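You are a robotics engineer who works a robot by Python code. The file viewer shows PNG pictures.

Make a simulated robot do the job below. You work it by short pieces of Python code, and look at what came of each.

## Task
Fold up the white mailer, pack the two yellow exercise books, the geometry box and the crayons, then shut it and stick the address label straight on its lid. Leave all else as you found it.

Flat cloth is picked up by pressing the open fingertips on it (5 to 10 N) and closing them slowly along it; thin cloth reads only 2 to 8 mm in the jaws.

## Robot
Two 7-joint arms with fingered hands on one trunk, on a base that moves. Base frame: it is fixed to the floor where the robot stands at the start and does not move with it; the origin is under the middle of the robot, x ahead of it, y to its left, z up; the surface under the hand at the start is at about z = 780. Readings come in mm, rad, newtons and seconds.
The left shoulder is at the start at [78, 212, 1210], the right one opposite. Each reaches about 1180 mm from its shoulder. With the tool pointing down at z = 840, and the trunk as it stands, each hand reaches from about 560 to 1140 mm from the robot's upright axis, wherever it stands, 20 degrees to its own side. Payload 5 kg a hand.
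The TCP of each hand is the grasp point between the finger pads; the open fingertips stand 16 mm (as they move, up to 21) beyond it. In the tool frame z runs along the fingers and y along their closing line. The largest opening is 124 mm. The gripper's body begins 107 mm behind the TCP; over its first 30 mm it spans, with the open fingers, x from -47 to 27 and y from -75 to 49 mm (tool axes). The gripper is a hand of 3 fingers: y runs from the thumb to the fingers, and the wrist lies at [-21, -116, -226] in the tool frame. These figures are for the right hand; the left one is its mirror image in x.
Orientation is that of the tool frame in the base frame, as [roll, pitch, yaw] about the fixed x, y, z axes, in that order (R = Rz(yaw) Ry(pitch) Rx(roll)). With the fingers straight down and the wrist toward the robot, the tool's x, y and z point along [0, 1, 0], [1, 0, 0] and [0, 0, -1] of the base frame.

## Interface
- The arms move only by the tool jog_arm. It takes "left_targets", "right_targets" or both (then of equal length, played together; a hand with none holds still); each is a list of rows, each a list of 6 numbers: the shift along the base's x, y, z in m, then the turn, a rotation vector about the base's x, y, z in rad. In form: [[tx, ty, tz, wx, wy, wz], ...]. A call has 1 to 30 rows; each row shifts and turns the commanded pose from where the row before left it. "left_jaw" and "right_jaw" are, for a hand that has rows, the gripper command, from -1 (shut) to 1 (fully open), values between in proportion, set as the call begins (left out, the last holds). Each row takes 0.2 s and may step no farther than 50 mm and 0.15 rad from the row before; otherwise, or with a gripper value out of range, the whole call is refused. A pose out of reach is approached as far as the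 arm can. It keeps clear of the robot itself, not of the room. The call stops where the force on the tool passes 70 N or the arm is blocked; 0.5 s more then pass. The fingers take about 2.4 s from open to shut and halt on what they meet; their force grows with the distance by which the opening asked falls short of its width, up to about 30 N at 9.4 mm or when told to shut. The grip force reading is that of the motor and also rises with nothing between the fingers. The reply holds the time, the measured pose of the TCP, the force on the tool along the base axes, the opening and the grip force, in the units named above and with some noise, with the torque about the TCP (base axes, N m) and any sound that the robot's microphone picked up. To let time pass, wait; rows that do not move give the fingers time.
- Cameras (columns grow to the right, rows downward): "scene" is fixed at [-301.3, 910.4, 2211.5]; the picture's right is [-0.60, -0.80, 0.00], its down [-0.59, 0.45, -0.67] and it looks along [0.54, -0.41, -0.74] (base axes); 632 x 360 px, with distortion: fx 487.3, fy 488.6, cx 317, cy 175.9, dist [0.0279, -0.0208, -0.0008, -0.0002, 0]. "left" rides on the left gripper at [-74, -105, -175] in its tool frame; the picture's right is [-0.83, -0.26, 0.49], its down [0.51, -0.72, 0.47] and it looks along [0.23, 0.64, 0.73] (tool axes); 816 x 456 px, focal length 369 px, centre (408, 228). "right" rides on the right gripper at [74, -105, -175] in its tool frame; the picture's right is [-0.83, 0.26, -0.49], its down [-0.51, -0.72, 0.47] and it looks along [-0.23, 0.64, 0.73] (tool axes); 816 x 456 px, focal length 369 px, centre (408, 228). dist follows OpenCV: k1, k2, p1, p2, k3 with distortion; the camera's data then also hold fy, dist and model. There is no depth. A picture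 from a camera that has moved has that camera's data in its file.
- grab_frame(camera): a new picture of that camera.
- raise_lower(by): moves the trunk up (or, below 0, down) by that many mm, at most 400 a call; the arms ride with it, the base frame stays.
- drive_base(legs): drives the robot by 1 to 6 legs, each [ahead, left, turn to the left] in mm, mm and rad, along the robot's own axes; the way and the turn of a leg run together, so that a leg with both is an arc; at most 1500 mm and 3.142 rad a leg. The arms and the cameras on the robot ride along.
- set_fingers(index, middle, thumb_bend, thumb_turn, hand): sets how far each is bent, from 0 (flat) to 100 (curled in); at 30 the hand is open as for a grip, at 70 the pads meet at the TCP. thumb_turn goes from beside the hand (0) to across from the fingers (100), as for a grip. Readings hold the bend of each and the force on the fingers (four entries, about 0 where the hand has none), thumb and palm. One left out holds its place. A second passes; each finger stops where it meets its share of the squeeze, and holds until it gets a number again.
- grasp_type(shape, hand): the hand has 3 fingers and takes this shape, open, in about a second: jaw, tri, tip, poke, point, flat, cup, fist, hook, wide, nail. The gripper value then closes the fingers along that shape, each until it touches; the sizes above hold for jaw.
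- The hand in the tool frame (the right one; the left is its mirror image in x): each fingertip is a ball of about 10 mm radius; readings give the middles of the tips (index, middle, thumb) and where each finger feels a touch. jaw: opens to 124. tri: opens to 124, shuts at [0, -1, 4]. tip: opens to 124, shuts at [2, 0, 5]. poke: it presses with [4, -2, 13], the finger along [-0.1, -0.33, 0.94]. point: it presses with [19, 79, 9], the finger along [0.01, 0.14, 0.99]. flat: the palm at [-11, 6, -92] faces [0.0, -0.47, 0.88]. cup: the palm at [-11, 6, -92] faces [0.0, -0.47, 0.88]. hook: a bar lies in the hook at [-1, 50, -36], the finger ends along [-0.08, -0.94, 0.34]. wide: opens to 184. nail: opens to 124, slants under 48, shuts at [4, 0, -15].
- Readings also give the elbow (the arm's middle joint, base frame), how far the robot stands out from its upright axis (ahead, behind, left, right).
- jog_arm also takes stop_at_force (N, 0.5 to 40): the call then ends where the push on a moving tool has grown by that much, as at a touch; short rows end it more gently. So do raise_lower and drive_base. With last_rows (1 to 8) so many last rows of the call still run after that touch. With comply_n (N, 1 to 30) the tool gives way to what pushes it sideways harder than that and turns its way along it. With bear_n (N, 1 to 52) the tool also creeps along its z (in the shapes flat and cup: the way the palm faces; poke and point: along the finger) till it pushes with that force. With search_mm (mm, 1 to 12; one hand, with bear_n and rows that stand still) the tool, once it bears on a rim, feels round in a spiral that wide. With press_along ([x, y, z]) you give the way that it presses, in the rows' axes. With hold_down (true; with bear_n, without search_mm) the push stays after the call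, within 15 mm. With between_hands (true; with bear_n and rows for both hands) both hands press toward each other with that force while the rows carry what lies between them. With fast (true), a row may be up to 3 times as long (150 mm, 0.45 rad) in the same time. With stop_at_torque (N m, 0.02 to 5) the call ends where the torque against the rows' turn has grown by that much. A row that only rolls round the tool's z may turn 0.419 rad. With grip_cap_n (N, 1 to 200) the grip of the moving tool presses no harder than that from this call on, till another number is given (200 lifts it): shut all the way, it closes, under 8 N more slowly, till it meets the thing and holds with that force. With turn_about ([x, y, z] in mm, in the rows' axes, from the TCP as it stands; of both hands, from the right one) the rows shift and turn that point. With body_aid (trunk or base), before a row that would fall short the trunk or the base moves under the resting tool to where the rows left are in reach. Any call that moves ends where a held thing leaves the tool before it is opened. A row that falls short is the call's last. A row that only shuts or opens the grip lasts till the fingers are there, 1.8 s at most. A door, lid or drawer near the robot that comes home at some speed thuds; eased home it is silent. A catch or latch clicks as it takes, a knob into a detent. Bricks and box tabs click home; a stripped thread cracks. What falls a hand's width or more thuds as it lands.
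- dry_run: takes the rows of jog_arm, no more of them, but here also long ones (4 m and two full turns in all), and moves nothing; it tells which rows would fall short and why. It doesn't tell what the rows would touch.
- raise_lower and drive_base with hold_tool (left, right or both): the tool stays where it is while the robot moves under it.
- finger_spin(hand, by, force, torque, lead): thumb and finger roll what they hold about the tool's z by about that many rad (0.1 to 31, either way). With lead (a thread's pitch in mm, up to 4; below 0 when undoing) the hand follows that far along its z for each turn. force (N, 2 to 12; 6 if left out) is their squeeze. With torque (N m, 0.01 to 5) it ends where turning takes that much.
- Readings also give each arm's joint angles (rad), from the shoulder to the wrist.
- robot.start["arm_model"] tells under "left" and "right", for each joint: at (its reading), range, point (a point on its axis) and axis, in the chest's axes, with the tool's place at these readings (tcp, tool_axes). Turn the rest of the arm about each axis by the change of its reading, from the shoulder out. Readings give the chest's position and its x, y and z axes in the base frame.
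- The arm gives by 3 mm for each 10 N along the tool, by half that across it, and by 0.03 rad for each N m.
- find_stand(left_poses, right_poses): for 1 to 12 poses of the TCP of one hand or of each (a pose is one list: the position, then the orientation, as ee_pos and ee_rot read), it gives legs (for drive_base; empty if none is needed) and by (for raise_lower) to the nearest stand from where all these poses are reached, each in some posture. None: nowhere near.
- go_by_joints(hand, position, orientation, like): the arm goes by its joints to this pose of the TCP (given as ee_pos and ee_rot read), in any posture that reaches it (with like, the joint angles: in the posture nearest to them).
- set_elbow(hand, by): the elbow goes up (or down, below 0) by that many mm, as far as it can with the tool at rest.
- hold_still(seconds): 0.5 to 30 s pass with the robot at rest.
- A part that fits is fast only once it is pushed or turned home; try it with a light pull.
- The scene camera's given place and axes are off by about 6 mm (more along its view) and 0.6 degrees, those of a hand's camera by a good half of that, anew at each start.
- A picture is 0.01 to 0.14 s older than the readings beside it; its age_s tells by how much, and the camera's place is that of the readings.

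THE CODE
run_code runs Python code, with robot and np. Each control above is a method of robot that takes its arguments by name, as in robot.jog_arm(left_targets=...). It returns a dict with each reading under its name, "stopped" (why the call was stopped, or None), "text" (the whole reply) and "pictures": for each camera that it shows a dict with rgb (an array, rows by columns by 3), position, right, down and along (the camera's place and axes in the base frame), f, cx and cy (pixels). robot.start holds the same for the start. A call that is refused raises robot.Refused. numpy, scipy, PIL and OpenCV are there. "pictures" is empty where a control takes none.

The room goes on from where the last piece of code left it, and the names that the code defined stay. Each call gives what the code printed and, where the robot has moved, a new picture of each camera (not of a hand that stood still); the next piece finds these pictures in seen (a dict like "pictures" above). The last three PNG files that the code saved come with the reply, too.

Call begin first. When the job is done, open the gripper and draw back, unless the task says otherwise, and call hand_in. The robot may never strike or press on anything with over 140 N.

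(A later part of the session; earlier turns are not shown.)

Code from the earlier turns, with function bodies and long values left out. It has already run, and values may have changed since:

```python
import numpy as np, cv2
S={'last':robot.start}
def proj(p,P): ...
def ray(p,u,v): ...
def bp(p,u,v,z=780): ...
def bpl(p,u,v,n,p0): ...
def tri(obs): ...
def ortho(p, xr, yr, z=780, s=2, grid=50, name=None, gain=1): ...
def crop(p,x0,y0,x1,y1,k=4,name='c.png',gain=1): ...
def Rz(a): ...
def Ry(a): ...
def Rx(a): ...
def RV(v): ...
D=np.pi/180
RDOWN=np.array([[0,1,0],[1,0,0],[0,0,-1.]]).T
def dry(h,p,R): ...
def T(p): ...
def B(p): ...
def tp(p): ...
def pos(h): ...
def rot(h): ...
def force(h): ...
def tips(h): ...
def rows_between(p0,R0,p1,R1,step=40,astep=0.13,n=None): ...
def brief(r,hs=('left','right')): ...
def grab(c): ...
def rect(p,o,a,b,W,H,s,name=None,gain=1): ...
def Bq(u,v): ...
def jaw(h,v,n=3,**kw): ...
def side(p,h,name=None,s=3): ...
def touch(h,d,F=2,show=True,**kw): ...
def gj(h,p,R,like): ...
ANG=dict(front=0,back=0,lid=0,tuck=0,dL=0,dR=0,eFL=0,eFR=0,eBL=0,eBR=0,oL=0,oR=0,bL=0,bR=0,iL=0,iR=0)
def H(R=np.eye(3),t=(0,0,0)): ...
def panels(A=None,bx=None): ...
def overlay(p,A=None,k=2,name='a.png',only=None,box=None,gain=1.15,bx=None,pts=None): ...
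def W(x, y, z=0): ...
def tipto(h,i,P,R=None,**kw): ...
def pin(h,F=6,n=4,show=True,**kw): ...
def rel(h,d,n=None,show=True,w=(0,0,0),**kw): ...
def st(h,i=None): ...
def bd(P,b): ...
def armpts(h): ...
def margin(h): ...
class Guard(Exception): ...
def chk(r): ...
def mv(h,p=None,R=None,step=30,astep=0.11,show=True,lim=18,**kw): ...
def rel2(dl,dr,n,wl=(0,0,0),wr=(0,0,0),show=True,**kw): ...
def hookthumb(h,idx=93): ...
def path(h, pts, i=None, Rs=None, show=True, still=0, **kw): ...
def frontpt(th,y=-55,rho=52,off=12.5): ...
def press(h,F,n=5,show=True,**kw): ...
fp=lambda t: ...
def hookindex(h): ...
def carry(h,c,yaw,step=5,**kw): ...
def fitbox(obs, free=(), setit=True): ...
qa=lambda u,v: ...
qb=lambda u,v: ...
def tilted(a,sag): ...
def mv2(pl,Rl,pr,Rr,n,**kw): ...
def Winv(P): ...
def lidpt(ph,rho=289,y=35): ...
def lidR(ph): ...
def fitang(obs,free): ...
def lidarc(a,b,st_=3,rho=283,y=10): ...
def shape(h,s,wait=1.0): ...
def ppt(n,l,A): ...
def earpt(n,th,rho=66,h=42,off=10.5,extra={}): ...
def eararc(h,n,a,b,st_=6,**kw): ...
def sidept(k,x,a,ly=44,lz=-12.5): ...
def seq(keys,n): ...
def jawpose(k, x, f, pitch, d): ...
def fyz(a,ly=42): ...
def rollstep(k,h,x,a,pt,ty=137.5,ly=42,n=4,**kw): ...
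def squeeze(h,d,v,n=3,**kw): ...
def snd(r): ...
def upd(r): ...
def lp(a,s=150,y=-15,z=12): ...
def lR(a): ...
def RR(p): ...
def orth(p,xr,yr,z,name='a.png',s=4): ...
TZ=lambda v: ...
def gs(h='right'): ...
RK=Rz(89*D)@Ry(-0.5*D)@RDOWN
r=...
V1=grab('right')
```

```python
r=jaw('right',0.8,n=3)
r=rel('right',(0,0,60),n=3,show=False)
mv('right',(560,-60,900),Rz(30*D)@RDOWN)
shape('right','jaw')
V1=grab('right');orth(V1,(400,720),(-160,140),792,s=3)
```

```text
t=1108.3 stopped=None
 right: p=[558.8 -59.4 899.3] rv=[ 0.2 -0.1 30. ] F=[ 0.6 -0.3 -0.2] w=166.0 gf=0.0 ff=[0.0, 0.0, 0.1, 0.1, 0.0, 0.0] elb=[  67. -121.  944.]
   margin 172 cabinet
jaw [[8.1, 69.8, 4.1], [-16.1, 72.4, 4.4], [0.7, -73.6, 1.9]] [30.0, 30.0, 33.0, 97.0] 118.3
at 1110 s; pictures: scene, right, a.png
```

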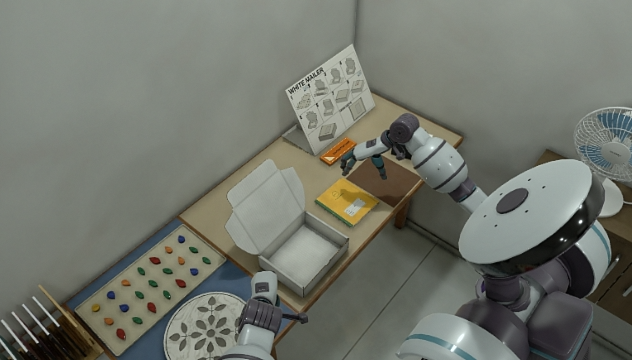

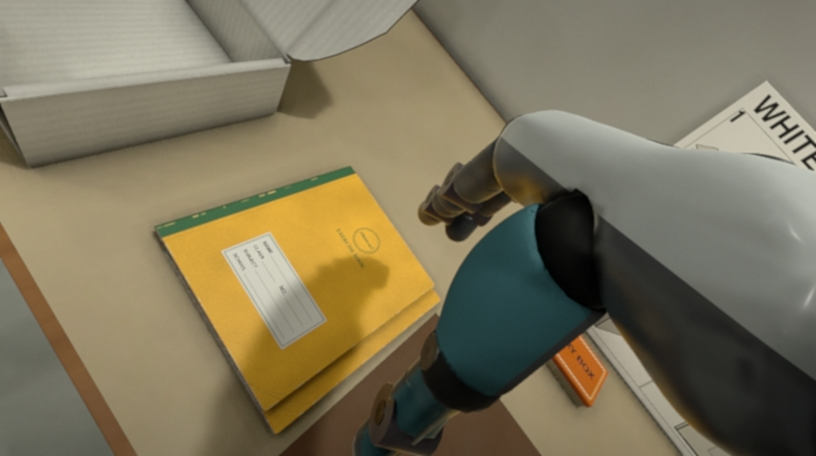

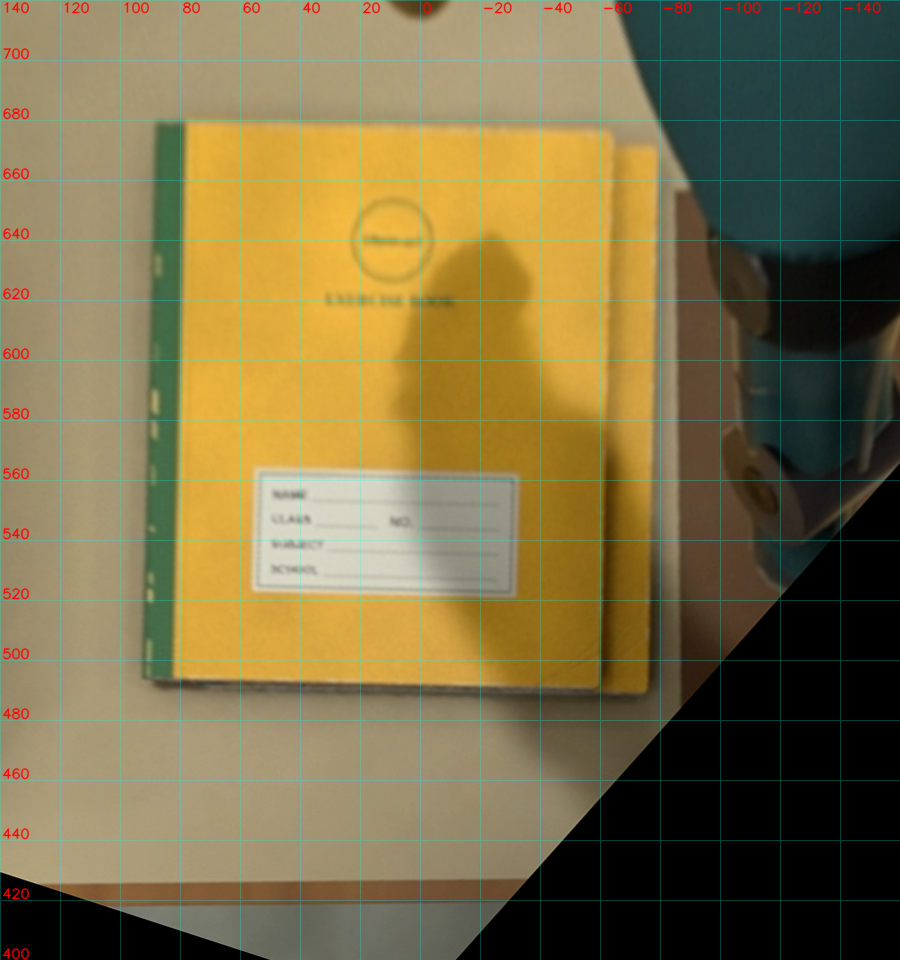

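```python
r=jaw('right',0.0,n=3)
def fto(h,P,R,**kw):
    f=np.array(S['last'][h+'_fingertips']); off=(f[0]+f[1])/2
    return mv(h,np.array(P,float)-R@off,R,**kw)
def fpos(h): return tips(h)[:2].mean(0)
RK=Rz(89*D)@Ry(14*D)@RDOWN
fto('right',(586,107,830),RK); print(tips('right').round(1))
fto('right',(586,107,791),RK,step=8,stop_at_force=2,show=False); gs()
fto('right',(586,82,790.8),RK,step=3,show=False); gs(); print(tips('right').round(1))
rel('right',(0,6,0),n=2,show=False); rel('right',(0,0,50),n=3,show=False)
RJ=Rz(-1*D)@Ry(14*D)@RDOWN
fto('right',(696,-2,840),RJ)
V1=grab('right');orth(V1,(400,720),(-160,140),792,s=3)
```

```text
t=1115.8 stopped=None
 right: p=[580.7  68.6 843.5] rv=[-11.6  10.9  88.6] F=[ 0.2 -0.1  0. ] w=62.4 gf=0.1 ff=[0.1, 0.1, 0.0, 0.0, 0.1, 0.1] elb=[181. -86. 985.]
   margin 180 table
[[574.  107.1 828.8]
 [596.1 106.6 828.7]
 [579.5  26.5 850.8]]
w=62.0 gf=0.1 F=[ 0.7  0.2 -0.3] ff=[0.0, 0.1, 0.0, 0.0, 0.0, 0.0] tips=[[7.3, 40.8, 4.7], [-14.8, 40.7, 5.0], [0.5, -42.6, 3.4]] touch=None z=[791.7 791.5 812.9] 
w=62.1 gf=0.2 F=[-0.2  1.   1. ] ff=[0.4, 0.1, 0.0, 0.1, 0.0, 0.1] tips=[[7.3, 40.8, 4.7], [-14.8, 40.7, 5.0], [0.5, -42.6, 3.4]] touch=[[9.4, 33.0, 9.5], None, None] z=[792.  791.6 813. ] 
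[[576.1  81.8 792. ]
 [598.2  81.2 791.6]
 [581.8   0.9 813. ]]
t=1126.4 stopped=None
 right: p=[659.4   2.  855.1] rv=[ 0.  14.2 -1.2] F=[ 0.9 -0.5  0.6] w=62.3 gf=0.1 ff=[0.0, 0.1, 0.0, 0.0, 0.0, 0.1] elb=[180. -48. 959.]
   margin 173 table
at 1126 s; pictures: scene, right, a.png
```

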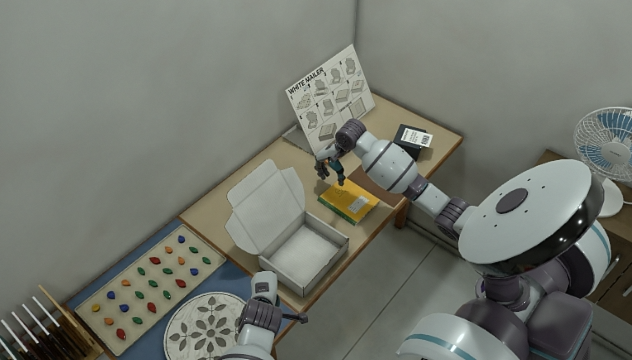

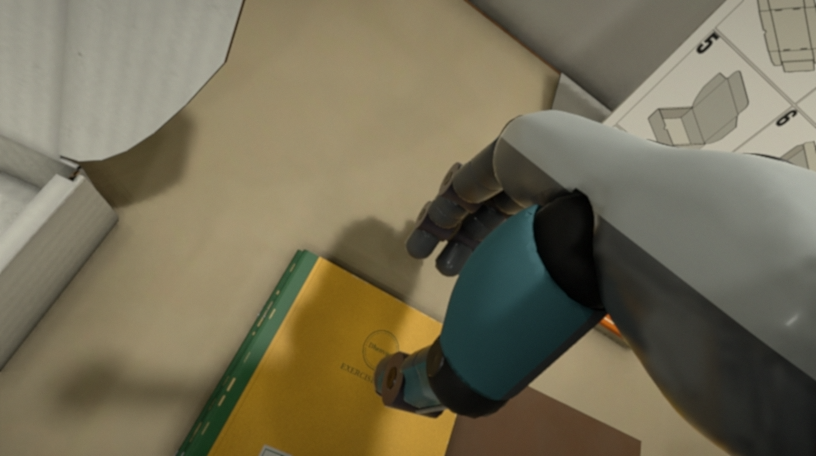

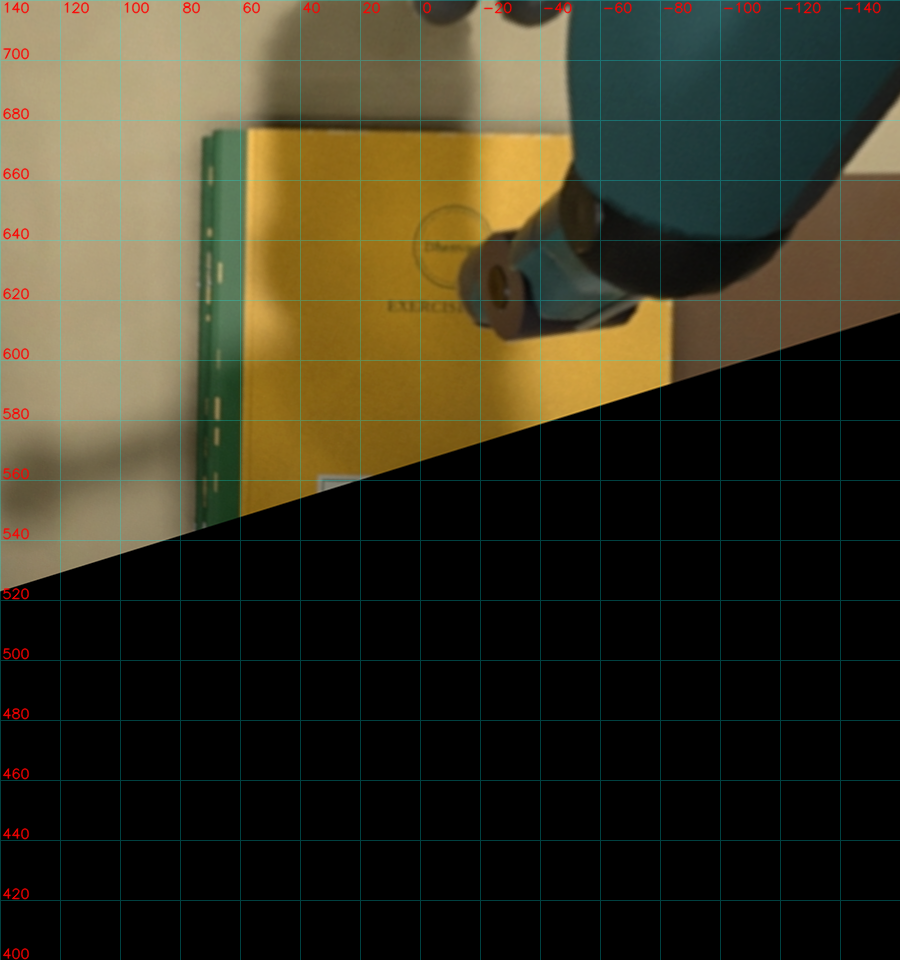

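```python
fto('right',(694,-5,797),RJ,step=10,show=False)
r=rel('right',(0,0,-10),n=6,stop_at_force=1.5,show=False); gs()
r=rel('right',(-50,0,0),n=12,bear_n=2,press_along=[0,0,-1],show=False); gs(); print(fpos('right').round(1))
V1=grab('right');orth(V1,(340,700),(-160,140),792,s=2.5)
```

```text
w=62.3 gf=0.0 F=[-0.  -0.1 -0.7] ff=[0.4, 0.1, 0.0, 0.1, 0.0, 0.0] tips=[[8.3, 41.2, 4.9], [-14.8, 40.7, 5.0], [0.5, -42.6, 3.4]] touch=[[13.9, 42.2, 16.2], None, None] z=[790.7 790.8 812.6] stopped in row 5 (right hand): the force on the tool changed by as much as was asked; the commanded pose now lies on the row's line, as far along as the tool got
w=61.5 gf=0.0 F=[0.5 0.1 1.6] ff=[1.2, 1.1, 0.0, 0.0, 0.1, 0.1] tips=[[7.4, 39.2, 4.8], [-15.0, 39.3, 5.0], [0.5, -42.6, 3.4]] touch=[[8.7, 36.5, 13.3], [-14.6, 35.1, 12.6], None] z=[792.9 792.7 813.7] 
[640.7  -5.  792.8]
at 1132 s; pictures: scene, right, a.png
```

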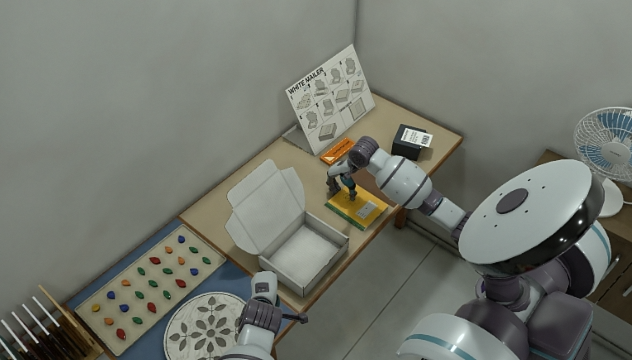

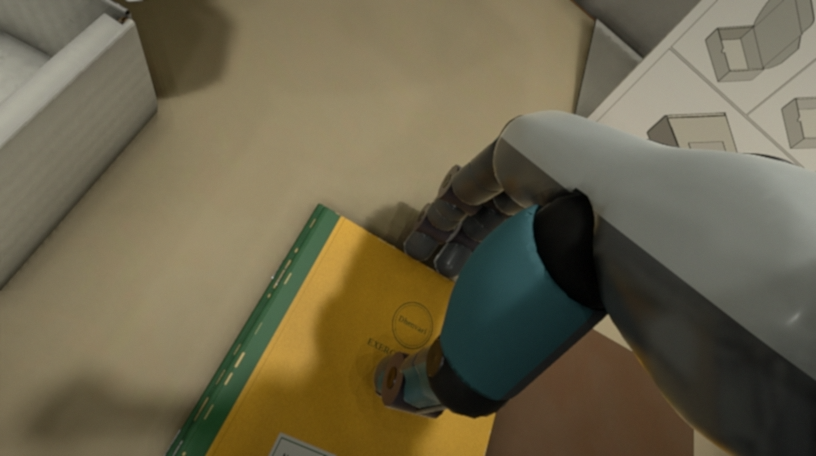

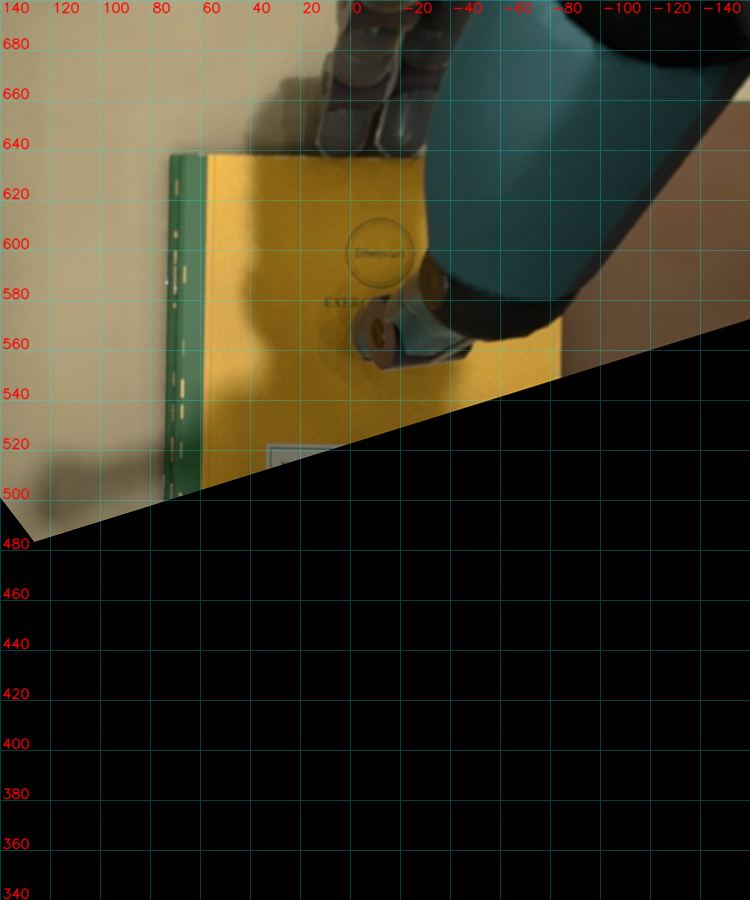

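```python
r=rel('right',(-43,0,0),n=12,bear_n=3,press_along=[0,0,-1],show=False); gs(); print(fpos('right').round(1))
r=rel('right',(-43,0,0),n=12,bear_n=3,press_along=[0,0,-1],show=False); gs(); print(fpos('right').round(1))
rel('right',(6,0,4),n=2,show=False); rel('right',(0,0,40),n=3,show=False)
mv('right',(420,-60,900),Rz(20*D)@RDOWN)
V1=grab('right');orth(V1,(320,620),(-140,140),792,s=3)
```

```text
w=61.5 gf=0.0 F=[1.5 0.4 3.2] ff=[3.3, 0.9, 0.0, 0.0, 0.0, 0.1] tips=[[8.8, 40.0, 5.2], [-14.9, 40.5, 6.2], [0.5, -42.6, 3.4]] touch=[[12.3, 40.3, 15.2], [-14.7, 36.1, 11.8], None] z=[791.3 790.2 812.6] 
[599.   -5.5 790.8]
w=61.3 gf=0.1 F=[ 1.4 -0.5  2.5] ff=[2.5, 0.5, 0.1, 0.0, 0.0, 0.0] tips=[[8.8, 40.0, 5.2], [-15.8, 41.3, 5.3], [0.5, -42.6, 3.4]] touch=[[10.7, 38.6, 13.7], [-15.6, 36.2, 12.3], None] z=[790.9 790.6 812.3] 
[557.2  -7.2 790.7]
t=1142.1 stopped=None
 right: p=[421.4 -61.5 898.4] rv=[ 0.2 -0.  20.4] F=[-1.   1.  -0.4] w=61.8 gf=0.0 ff=[0.0, 0.0, 0.1, 0.0, 0.1, 0.0] elb=[ -79. -150.  932.]
   margin 142 cabinet
at 1142 s; pictures: scene, right, a.png
```

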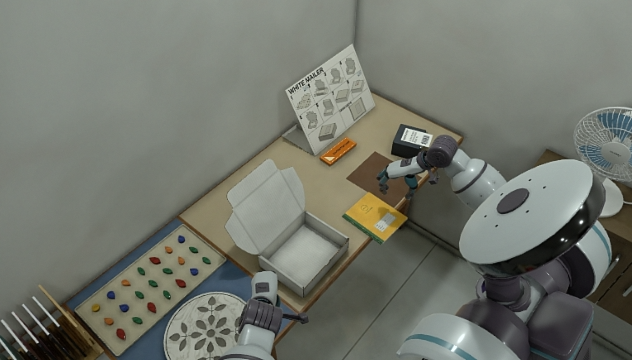

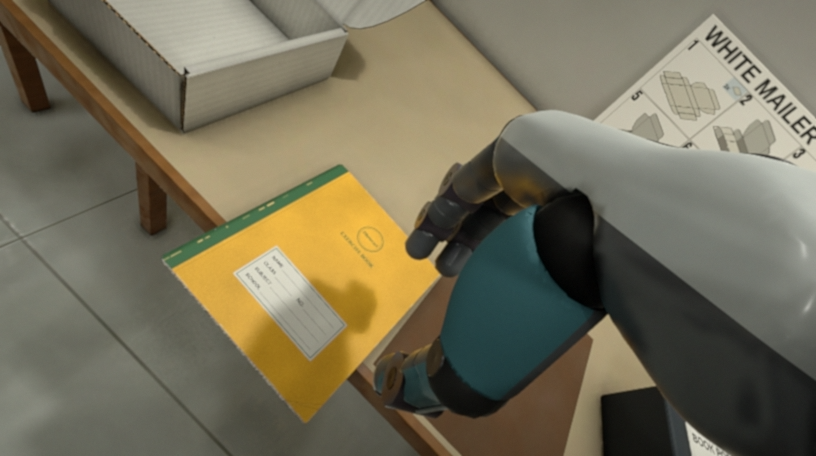

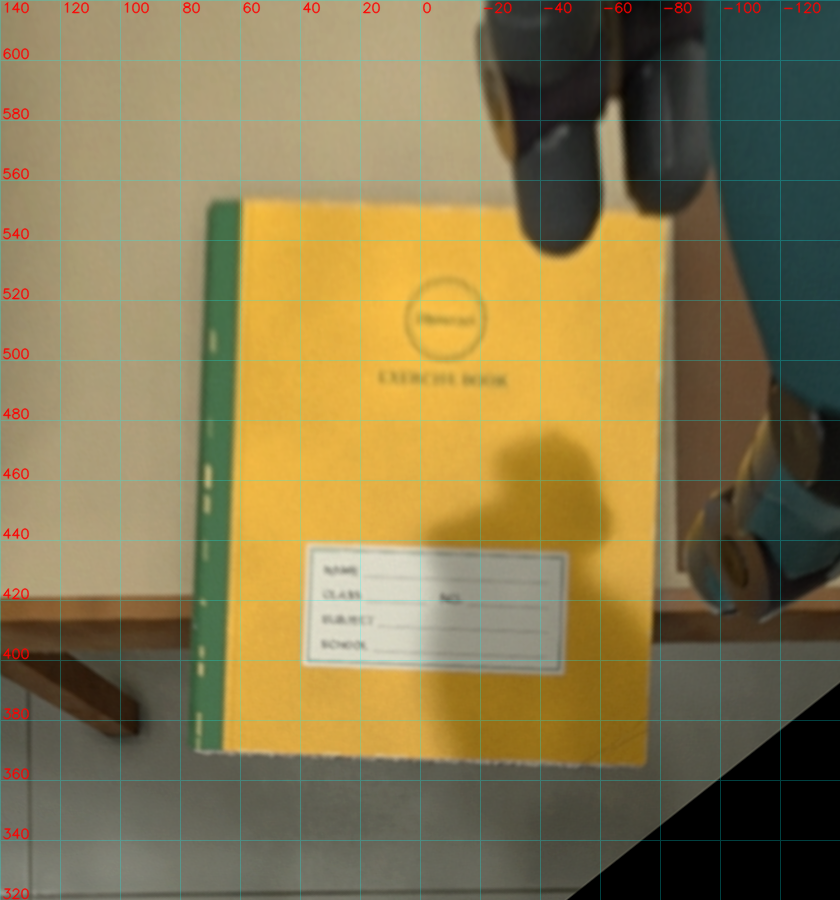

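```python
RH=Rz(-2*D)@Ry(-88*D)@RDOWN
mv('right',(330,0,900),Rz(-2*D)@Ry(-30*D)@RDOWN)
dry('right',(320,2,788),RH)
dry('right',(391,0,786),RH)
```

```text
t=1144.9 stopped=None
 right: p=[328.8   1.3 900.9] rv=[ -0.7 -29.9  -2.2] F=[-0.6 -0.5  0.1] w=61.3 gf=0.0 ff=[0.0, 0.0, 0.0, 0.1, 0.0, 0.0] elb=[-295.   59.  890.]
   margin 301 cabinet
every row is in reach
right fingertips at the last pose, as now bent (base frame): [[317.0, 82.0, 828.0], [321.0, 58.0, 828.0], [313.0, 72.0, 746.0]]
every row is in reach
right fingertips at the last pose, as now bent (base frame): [[386.0, 96.0, 826.0], [391.0, 72.0, 826.0], [383.0, 86.0, 744.0]]
at 1145 s; pictures: scene, right
```

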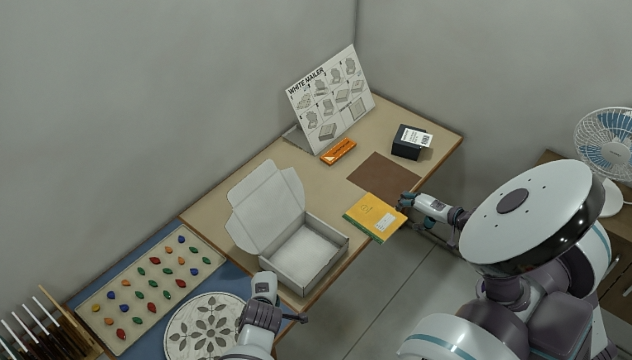

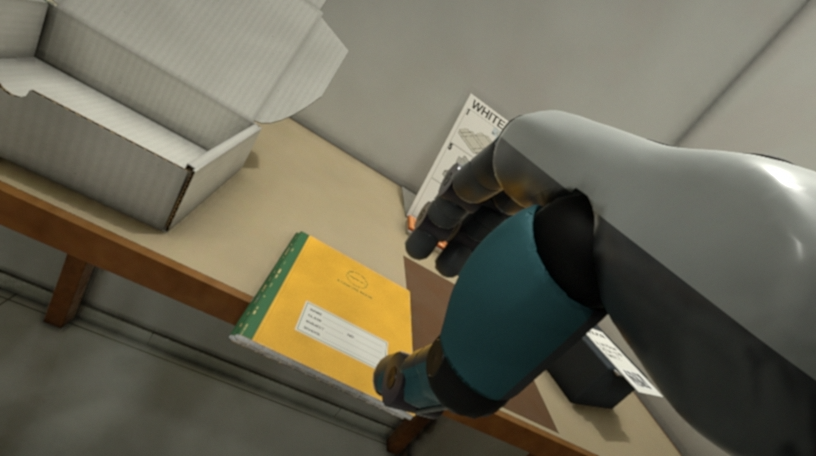

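```python
mv('right',(325,2,820),Rz(-2*D)@Ry(-60*D)@RDOWN)
mv('right',(330,2,787),RH)
print(tips('right').round(1),S['last']['right_joint angles'])
V1=grab('right');overlay(V1,ANG,2,'a.png',only=[],pts=[(370,75,780),(364.5,-75,780),(367.5,0,780),(416.5,0,780)])
```

```text
t=1146.4 stopped=None
 right: p=[323.8   1.4 819.6] rv=[ -1.  -60.1  -1.8] F=[0.1 0.1 0.2] w=61.3 gf=0.0 ff=[0.1, 0.0, 0.1, 0.1, 0.0, 0.0] elb=[-356.    0.  947.]
   margin 273 cabinet
t=1148.5 stopped=None
 right: p=[3.314e+02 4.000e-01 7.876e+02] rv=[ -1.2 -87.6  -1.4] F=[ 0.6 -1.   0.2] w=61.3 gf=0.0 ff=[0.0, 0.0, 0.1, 0.0, 0.0, 0.0] elb=[-283.   -2.  901.]
   margin 259 table
[[338.8   9.6 827.8]
 [337.5 -14.6 826.8]
 [333.1   0.9 744.9]] [-0.185, 0.323, 0.023, 1.662, 0.356, 1.047, -0.037]
at 1149 s; pictures: scene, right, a.png
```

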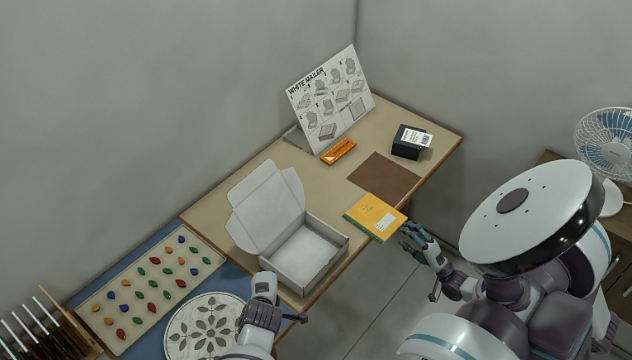

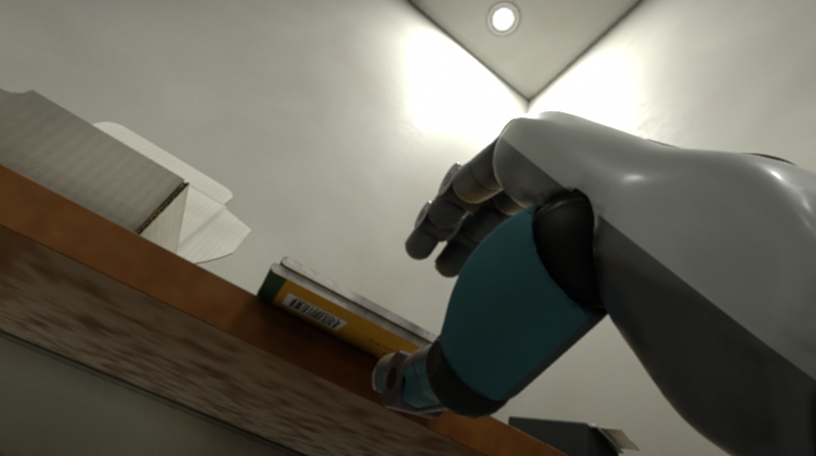

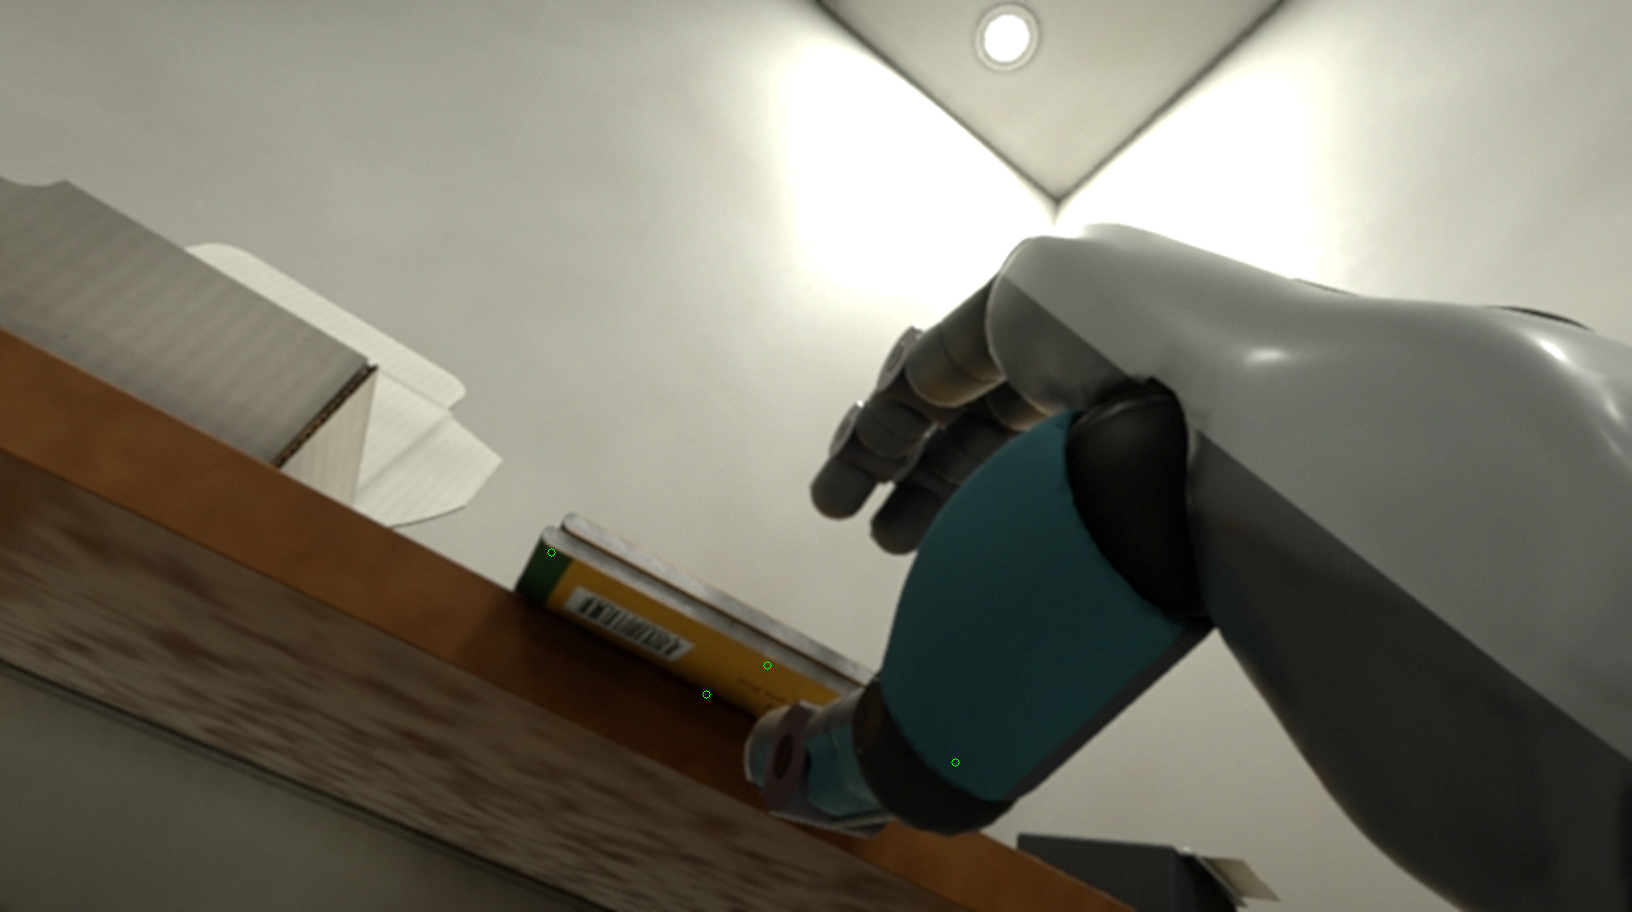

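```python
r=jaw('right',-0.25,n=2)
r=mv('right',(395,0,786.5),RH,step=10,stop_at_force=3); print(tips('right').round(1))
r=jaw('right',-1,n=4,grip_cap_n=200); r=upd(robot.hold_still(seconds=1.0)); gs(); print(tips('right').round(1))
r=rel('right',(0,0,10),n=4,show=False); gs()
r=rel('right',(0,0,20),n=4,show=False); r=upd(robot.hold_still(seconds=1.0)); gs(); print(T(r['right_mean force']),T(r['right_ft_torque']))
Vl=grab('left');crop(Vl,500,0,816,150,4,'a.png')
```

```text
t=1153.0 stopped=None
 right: p=[394.6   1.7 786. ] rv=[ -1.5 -88.1  -1.4] F=[ 0.   0.9 -0.5] w=46.6 gf=0.0 ff=[0.0, 0.0, 0.0, 0.0, 0.0, 0.1] elb=[-230.   -3.  877.]
   margin 195 table
[[401.1  10.2 818.8]
 [400.4 -14.6 818.4]
 [396.1   1.3 752.1]]
w=4.4 gf=30.1 F=[ 0.7 -1.6  2.9] ff=[21.2, 9.8, 0.0, 0.1, 27.9, 0.0] tips=[[9.0, 9.8, 6.1], [-15.8, 9.9, 4.0], [0.2, -14.8, 3.0]] touch=[[9.3, 3.6, 5.1], [-16.3, 2.6, 5.0], [0.5, -8.3, 3.5]] z=[796.5 796.7 772. ] 
[[400.9  10.8 796.5]
 [397.9 -13.9 796.7]
 [396.8   2.2 772. ]]
w=3.8 gf=29.9 F=[-0.4 -0.3 -0.9] ff=[19.5, 9.0, 0.0, 0.0, 29.9, 0.0] tips=[[10.2, 9.9, 5.4], [-15.8, 9.9, 4.0], [0.9, -14.9, 2.5]] touch=[[10.3, 3.0, 4.5], [-15.9, 2.4, 5.3], [0.5, -8.3, 3.1]] z=[805.8 805.9 781.1] 
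w=3.7 gf=29.8 F=[ 0.  -0.3 -1.9] ff=[18.7, 10.3, 0.0, 0.0, 31.1, 0.1] tips=[[8.9, 10.0, 5.3], [-15.2, 11.0, 5.2], [0.9, -14.9, 2.5]] touch=[[9.5, 2.7, 5.5], [-14.6, 3.8, 4.3], [1.3, -7.1, 4.0]] z=[826.5 827.5 801.7] 
[-0.2149081  -0.04375512 -2.37      ] [0.01666713 0.11925689 0.        ]
at 1163 s; pictures: scene, right, a.png
```

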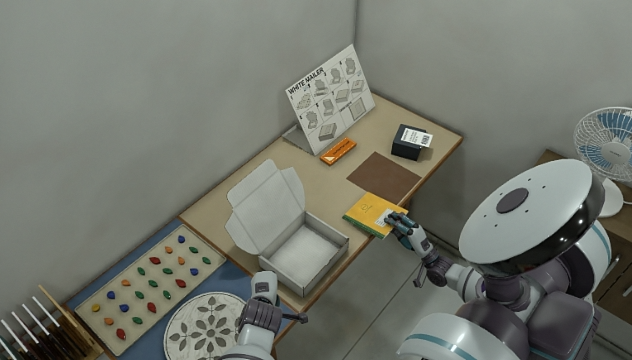

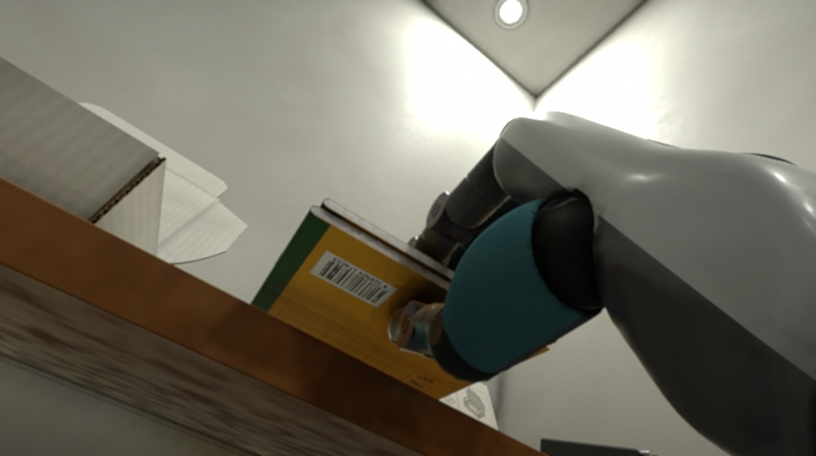

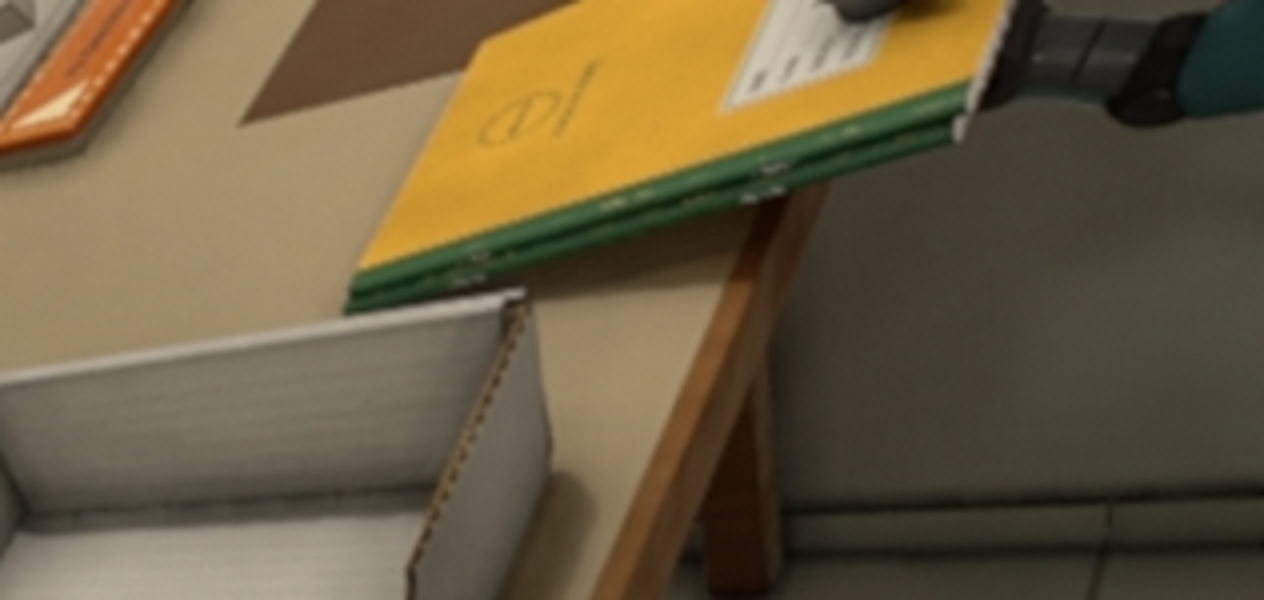

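```python
mv('right',(395,0,880),RH,step=12,show=False); gs()
mv('right',(420,0,970),Rz(-2*D)@Ry(-55*D)@RDOWN,step=12,astep=0.05); gs()
RPl=Rz(92*D)@Ry(-55*D)@RDOWN
dry('right',(547,200,980),RPl)
mv('right',(480,60,985),Rz(45*D)@Ry(-55*D)@RDOWN,step=15,astep=0.06); gs()
Vl=grab('left');overlay(Vl,ANG,2,'a.png',pts=list(tips('right')))
```

```text
w=3.6 gf=30.1 F=[-0.5  0.  -2. ] ff=[19.0, 10.5, 0.0, 0.1, 31.4, 0.1] tips=[[8.9, 10.0, 5.3], [-15.2, 11.0, 5.2], [0.9, -14.9, 2.5]] touch=[[9.1, 2.2, 4.4], [-15.4, 4.4, 3.6], [1.0, -7.4, 4.1]] z=[888.5 889.5 863.7] 
t=1168.4 stopped=None
 right: p=[ 4.199e+02 -4.000e-01  9.702e+02] rv=[ -1.1 -54.9  -2. ] F=[ 1.1 -0.2 -1.9] w=3.7 gf=30.6 ff=[18.1, 10.1, 0.0, 0.0, 29.8, 0.0] elb=[-252.   36.  871.]
  ! right_touch: [[9.2, 3.0, 4.0], [-14.6, 4.0, 4.4], [1.7, -8.6, 4.3]]
   margin 278 table
w=3.7 gf=30.6 F=[ 1.1 -0.2 -1.9] ff=[18.1, 10.1, 0.0, 0.0, 29.8, 0.0] tips=[[9.4, 8.7, 5.2], [-15.2, 11.0, 5.2], [0.9, -14.9, 2.5]] touch=[[9.2, 3.0, 4.0], [-14.6, 4.0, 4.4], [1.7, -8.6, 4.3]] z=[974.3 976.2 956.6] 
every row is in reach
right fingertips at the last pose, as now bent (base frame): [[478.0, 323.0, 986.0], [501.0, 330.0, 988.0], [490.0, 310.0, 967.0]]
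t=1172.5 stopped=None
 right: p=[481.6  60.1 984. ] rv=[ 21.7 -52.1  41.6] F=[-0.   0.7 -2.1] w=4.0 gf=29.7 ff=[16.9, 14.0, 0.1, 0.0, 32.4, 0.1] elb=[ -48. -318. 1191.]
  ! right_touch: [[15.6, -1.9, 2.3], [-16.3, 4.9, 4.0], [-1.1, -10.1, 3.8]]
   margin 27 fan
w=4.0 gf=29.7 F=[-0.   0.7 -2.1] ff=[16.9, 14.0, 0.1, 0.0, 32.4, 0.1] tips=[[17.5, 4.3, 3.7], [-15.6, 11.8, 4.9], [-3.2, -17.6, 3.1]] touch=[[15.6, -1.9, 2.3], [-16.3, 4.9, 4.0], [-1.1, -10.1, 3.8]] z=[985.4 990.9 967.8]
at 1173 s; pictures: scene, right, a.png
```

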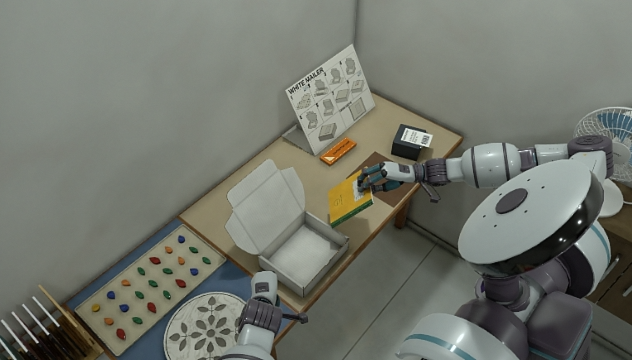

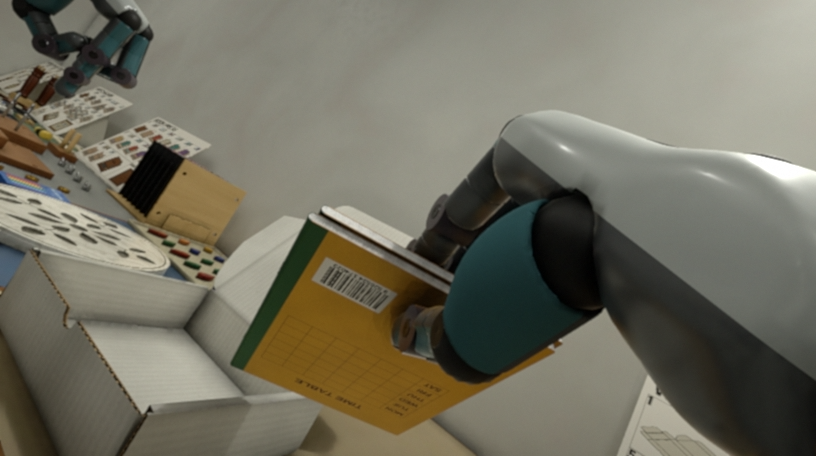

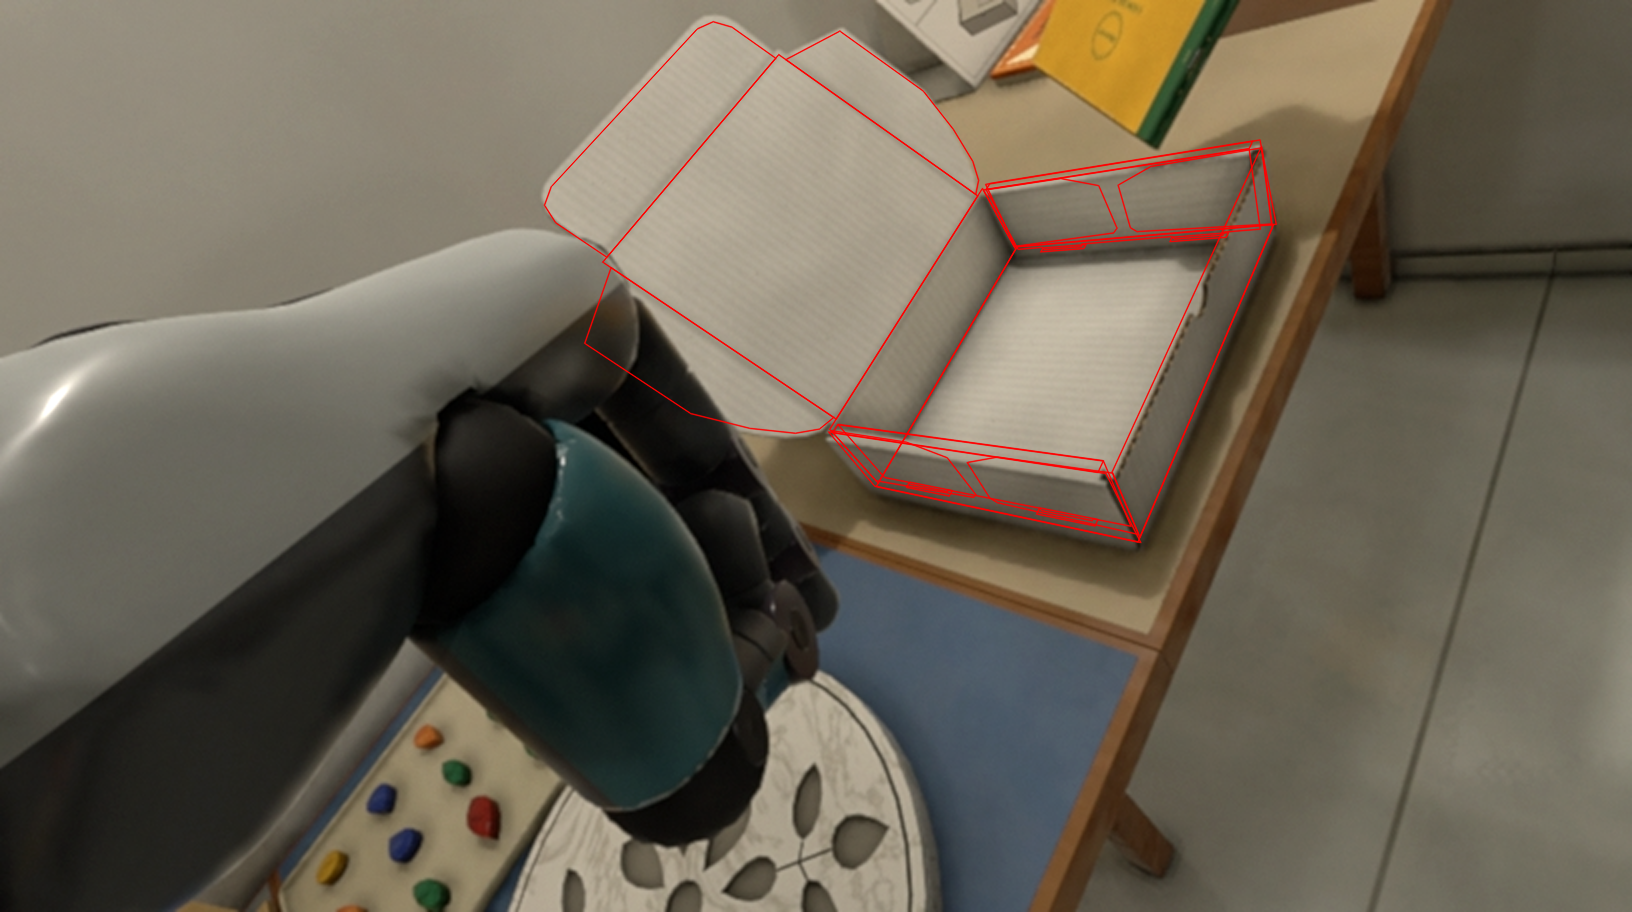

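```python
r=jaw('right',-1,n=2,grip_cap_n=20); gs()
r=rel('right',(10,50,0),n=5,show=False); brief(r,('right',)); print(margin('right'))
r=upd(robot.set_elbow(hand='right',by=-120)); brief(r,('right',)); print(margin('right')); gs()
mv('right',(525,175,985),Rz(70*D)@Ry(-55*D)@RDOWN,step=15,astep=0.06); gs()
Vl=grab('left');overlay(Vl,ANG,2,'a.png',pts=list(tips('right')))
```

```text
w=2.9 gf=20.5 F=[-0.3  0.8 -1.9] ff=[13.8, 4.9, 0.0, 0.1, 20.1, 0.0] tips=[[6.8, 10.9, 5.9], [-16.3, 9.0, 4.0], [0.0, -15.4, 3.0]] touch=[[8.1, 2.9, 3.4], [-15.5, 0.7, 2.8], [0.2, -10.1, 5.1]] z=[990.8 990.3 970.9] 
t=1175.8 stopped=None
 right: p=[488.7 111.8 985.8] rv=[ 21.7 -52.1  41.6] F=[ 0.7  1.6 -1.9] w=3.3 gf=20.0 ff=[13.8, 5.0, 0.0, 0.0, 20.2, 0.1] elb=[ -35. -303. 1145.]
  ! right_touch: [[8.5, 3.2, 4.3], [-15.3, 2.2, 3.2], [-0.2, -8.8, 5.1]]
(np.float64(42.17301003715238), 'fan')
t=1178.1 stopped=None
 right: p=[489.  111.6 985.6] rv=[ 21.6 -52.1  41.5] F=[-0.  -0.5 -1.2] w=3.4 gf=19.8 ff=[14.2, 4.0, 0.0, 0.0, 19.5, 0.0] elb=[ -86. -244. 1032.]
  ! right_touch: [[7.8, 2.8, 4.4], [-15.2, 2.2, 3.0], [-0.1, -9.0, 4.8]]
(np.float64(100.67332848745664), 'fan')
w=3.4 gf=19.8 F=[-0.  -0.5 -1.2] ff=[14.2, 4.0, 0.0, 0.0, 19.5, 0.0] tips=[[8.2, 10.2, 5.7], [-16.2, 10.2, 5.2], [0.0, -15.4, 3.0]] touch=[[7.8, 2.8, 4.4], [-15.2, 2.2, 3.0], [-0.1, -9.0, 4.8]] z=[990.7 991.  971.3] 
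t=1180.8 stopped=None
 right: p=[526.  174.8 984.1] rv=[ 33.7 -47.7  64.5] F=[ 0.6  0.2 -1.4] w=3.8 gf=19.5 ff=[13.6, 4.6, 0.1, 0.0, 19.7, 0.1] elb=[  40. -213. 1020.]
  ! right_touch: [[7.7, 3.4, 3.7], [-15.8, 2.7, 3.2], [-0.7, -8.9, 4.9]]
   margin 117 cabinet
w=3.8 gf=19.5 F=[ 0.6  0.2 -1.4] ff=[13.6, 4.6, 0.1, 0.0, 19.7, 0.1] tips=[[7.8, 10.0, 4.7], [-16.2, 10.2, 5.2], [-1.4, -16.1, 2.7]] touch=[[7.7, 3.4, 3.7], [-15.8, 2.7, 3.2], [-0.7, -8.9, 4.9]] z=[989.6 989.4 969.4]
at 1181 s; pictures: scene, right, a.png
```

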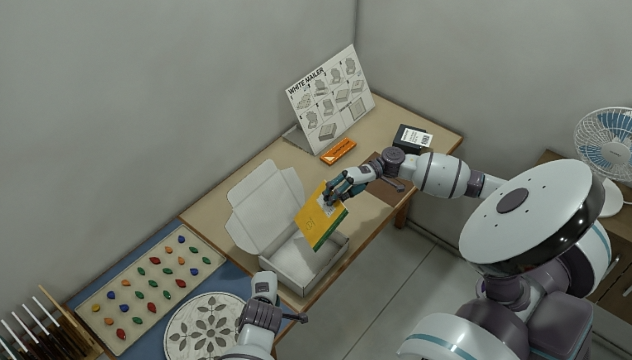

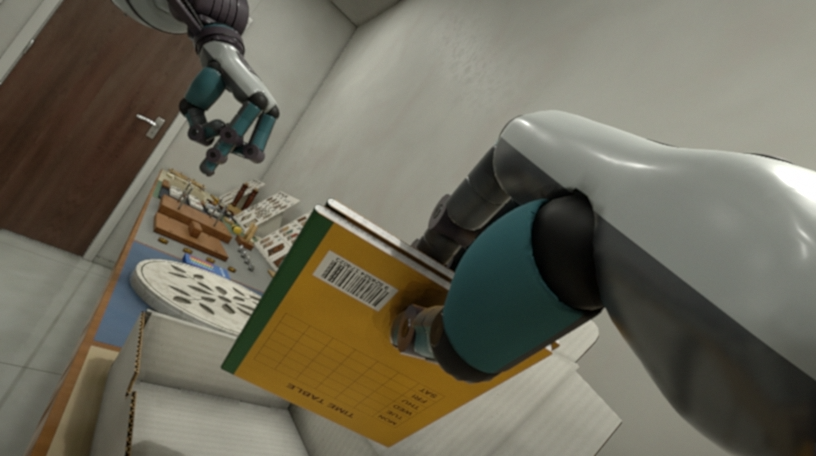

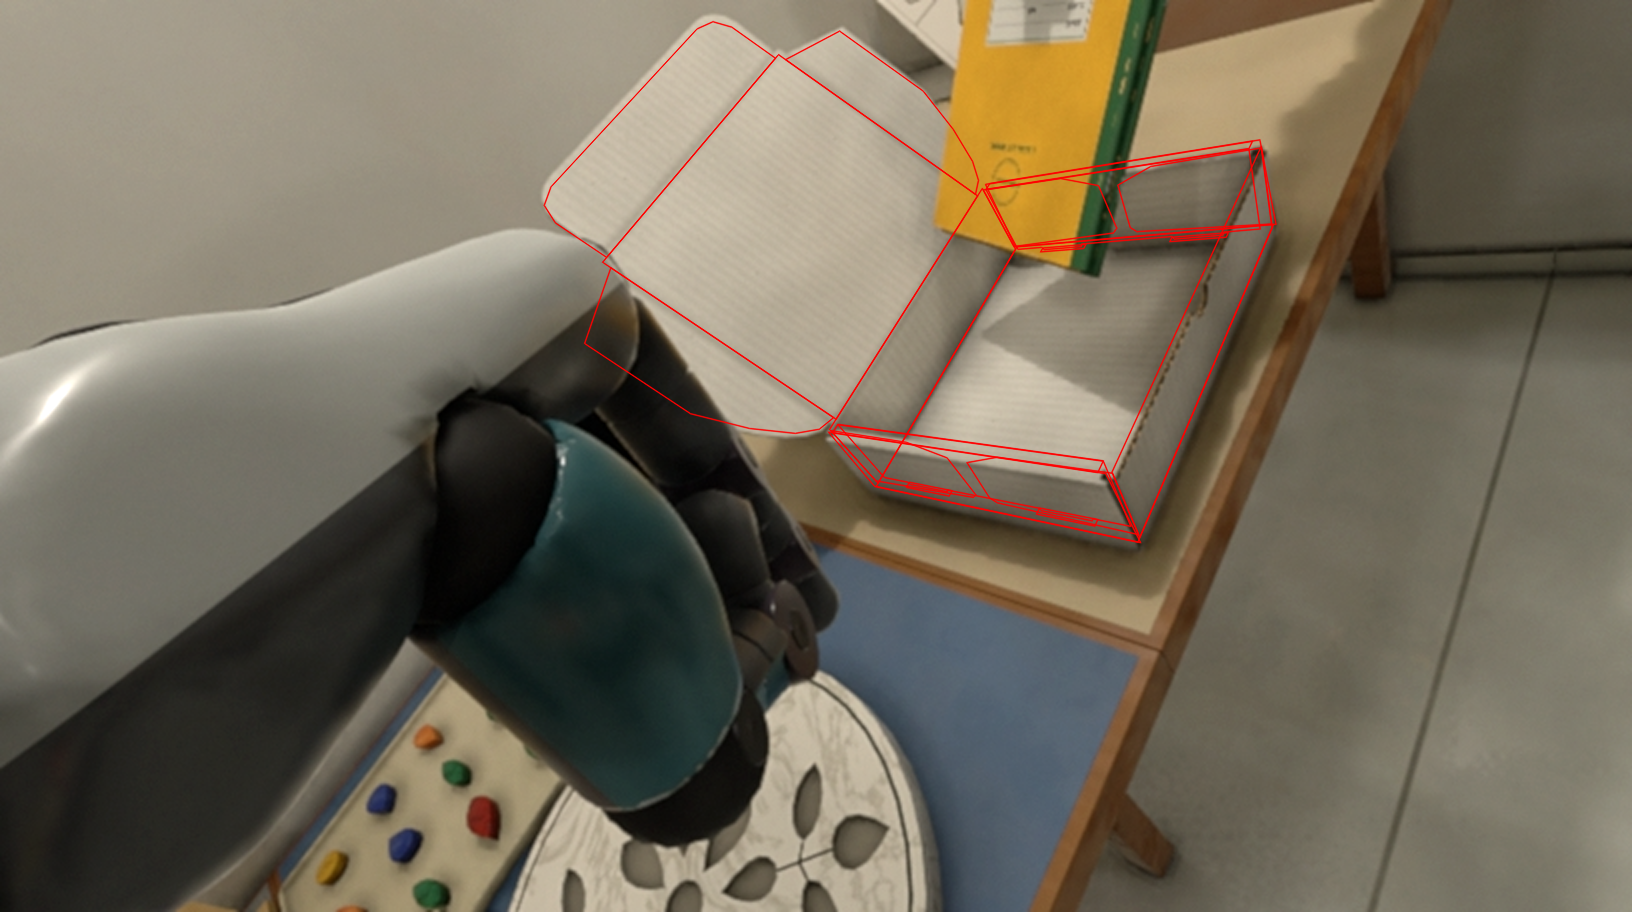

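```python
Vr=grab('right');crop(Vr,200,180,600,456,4,'b.png',1.3)
```

```text
at 1181 s; pictures: b.png
```

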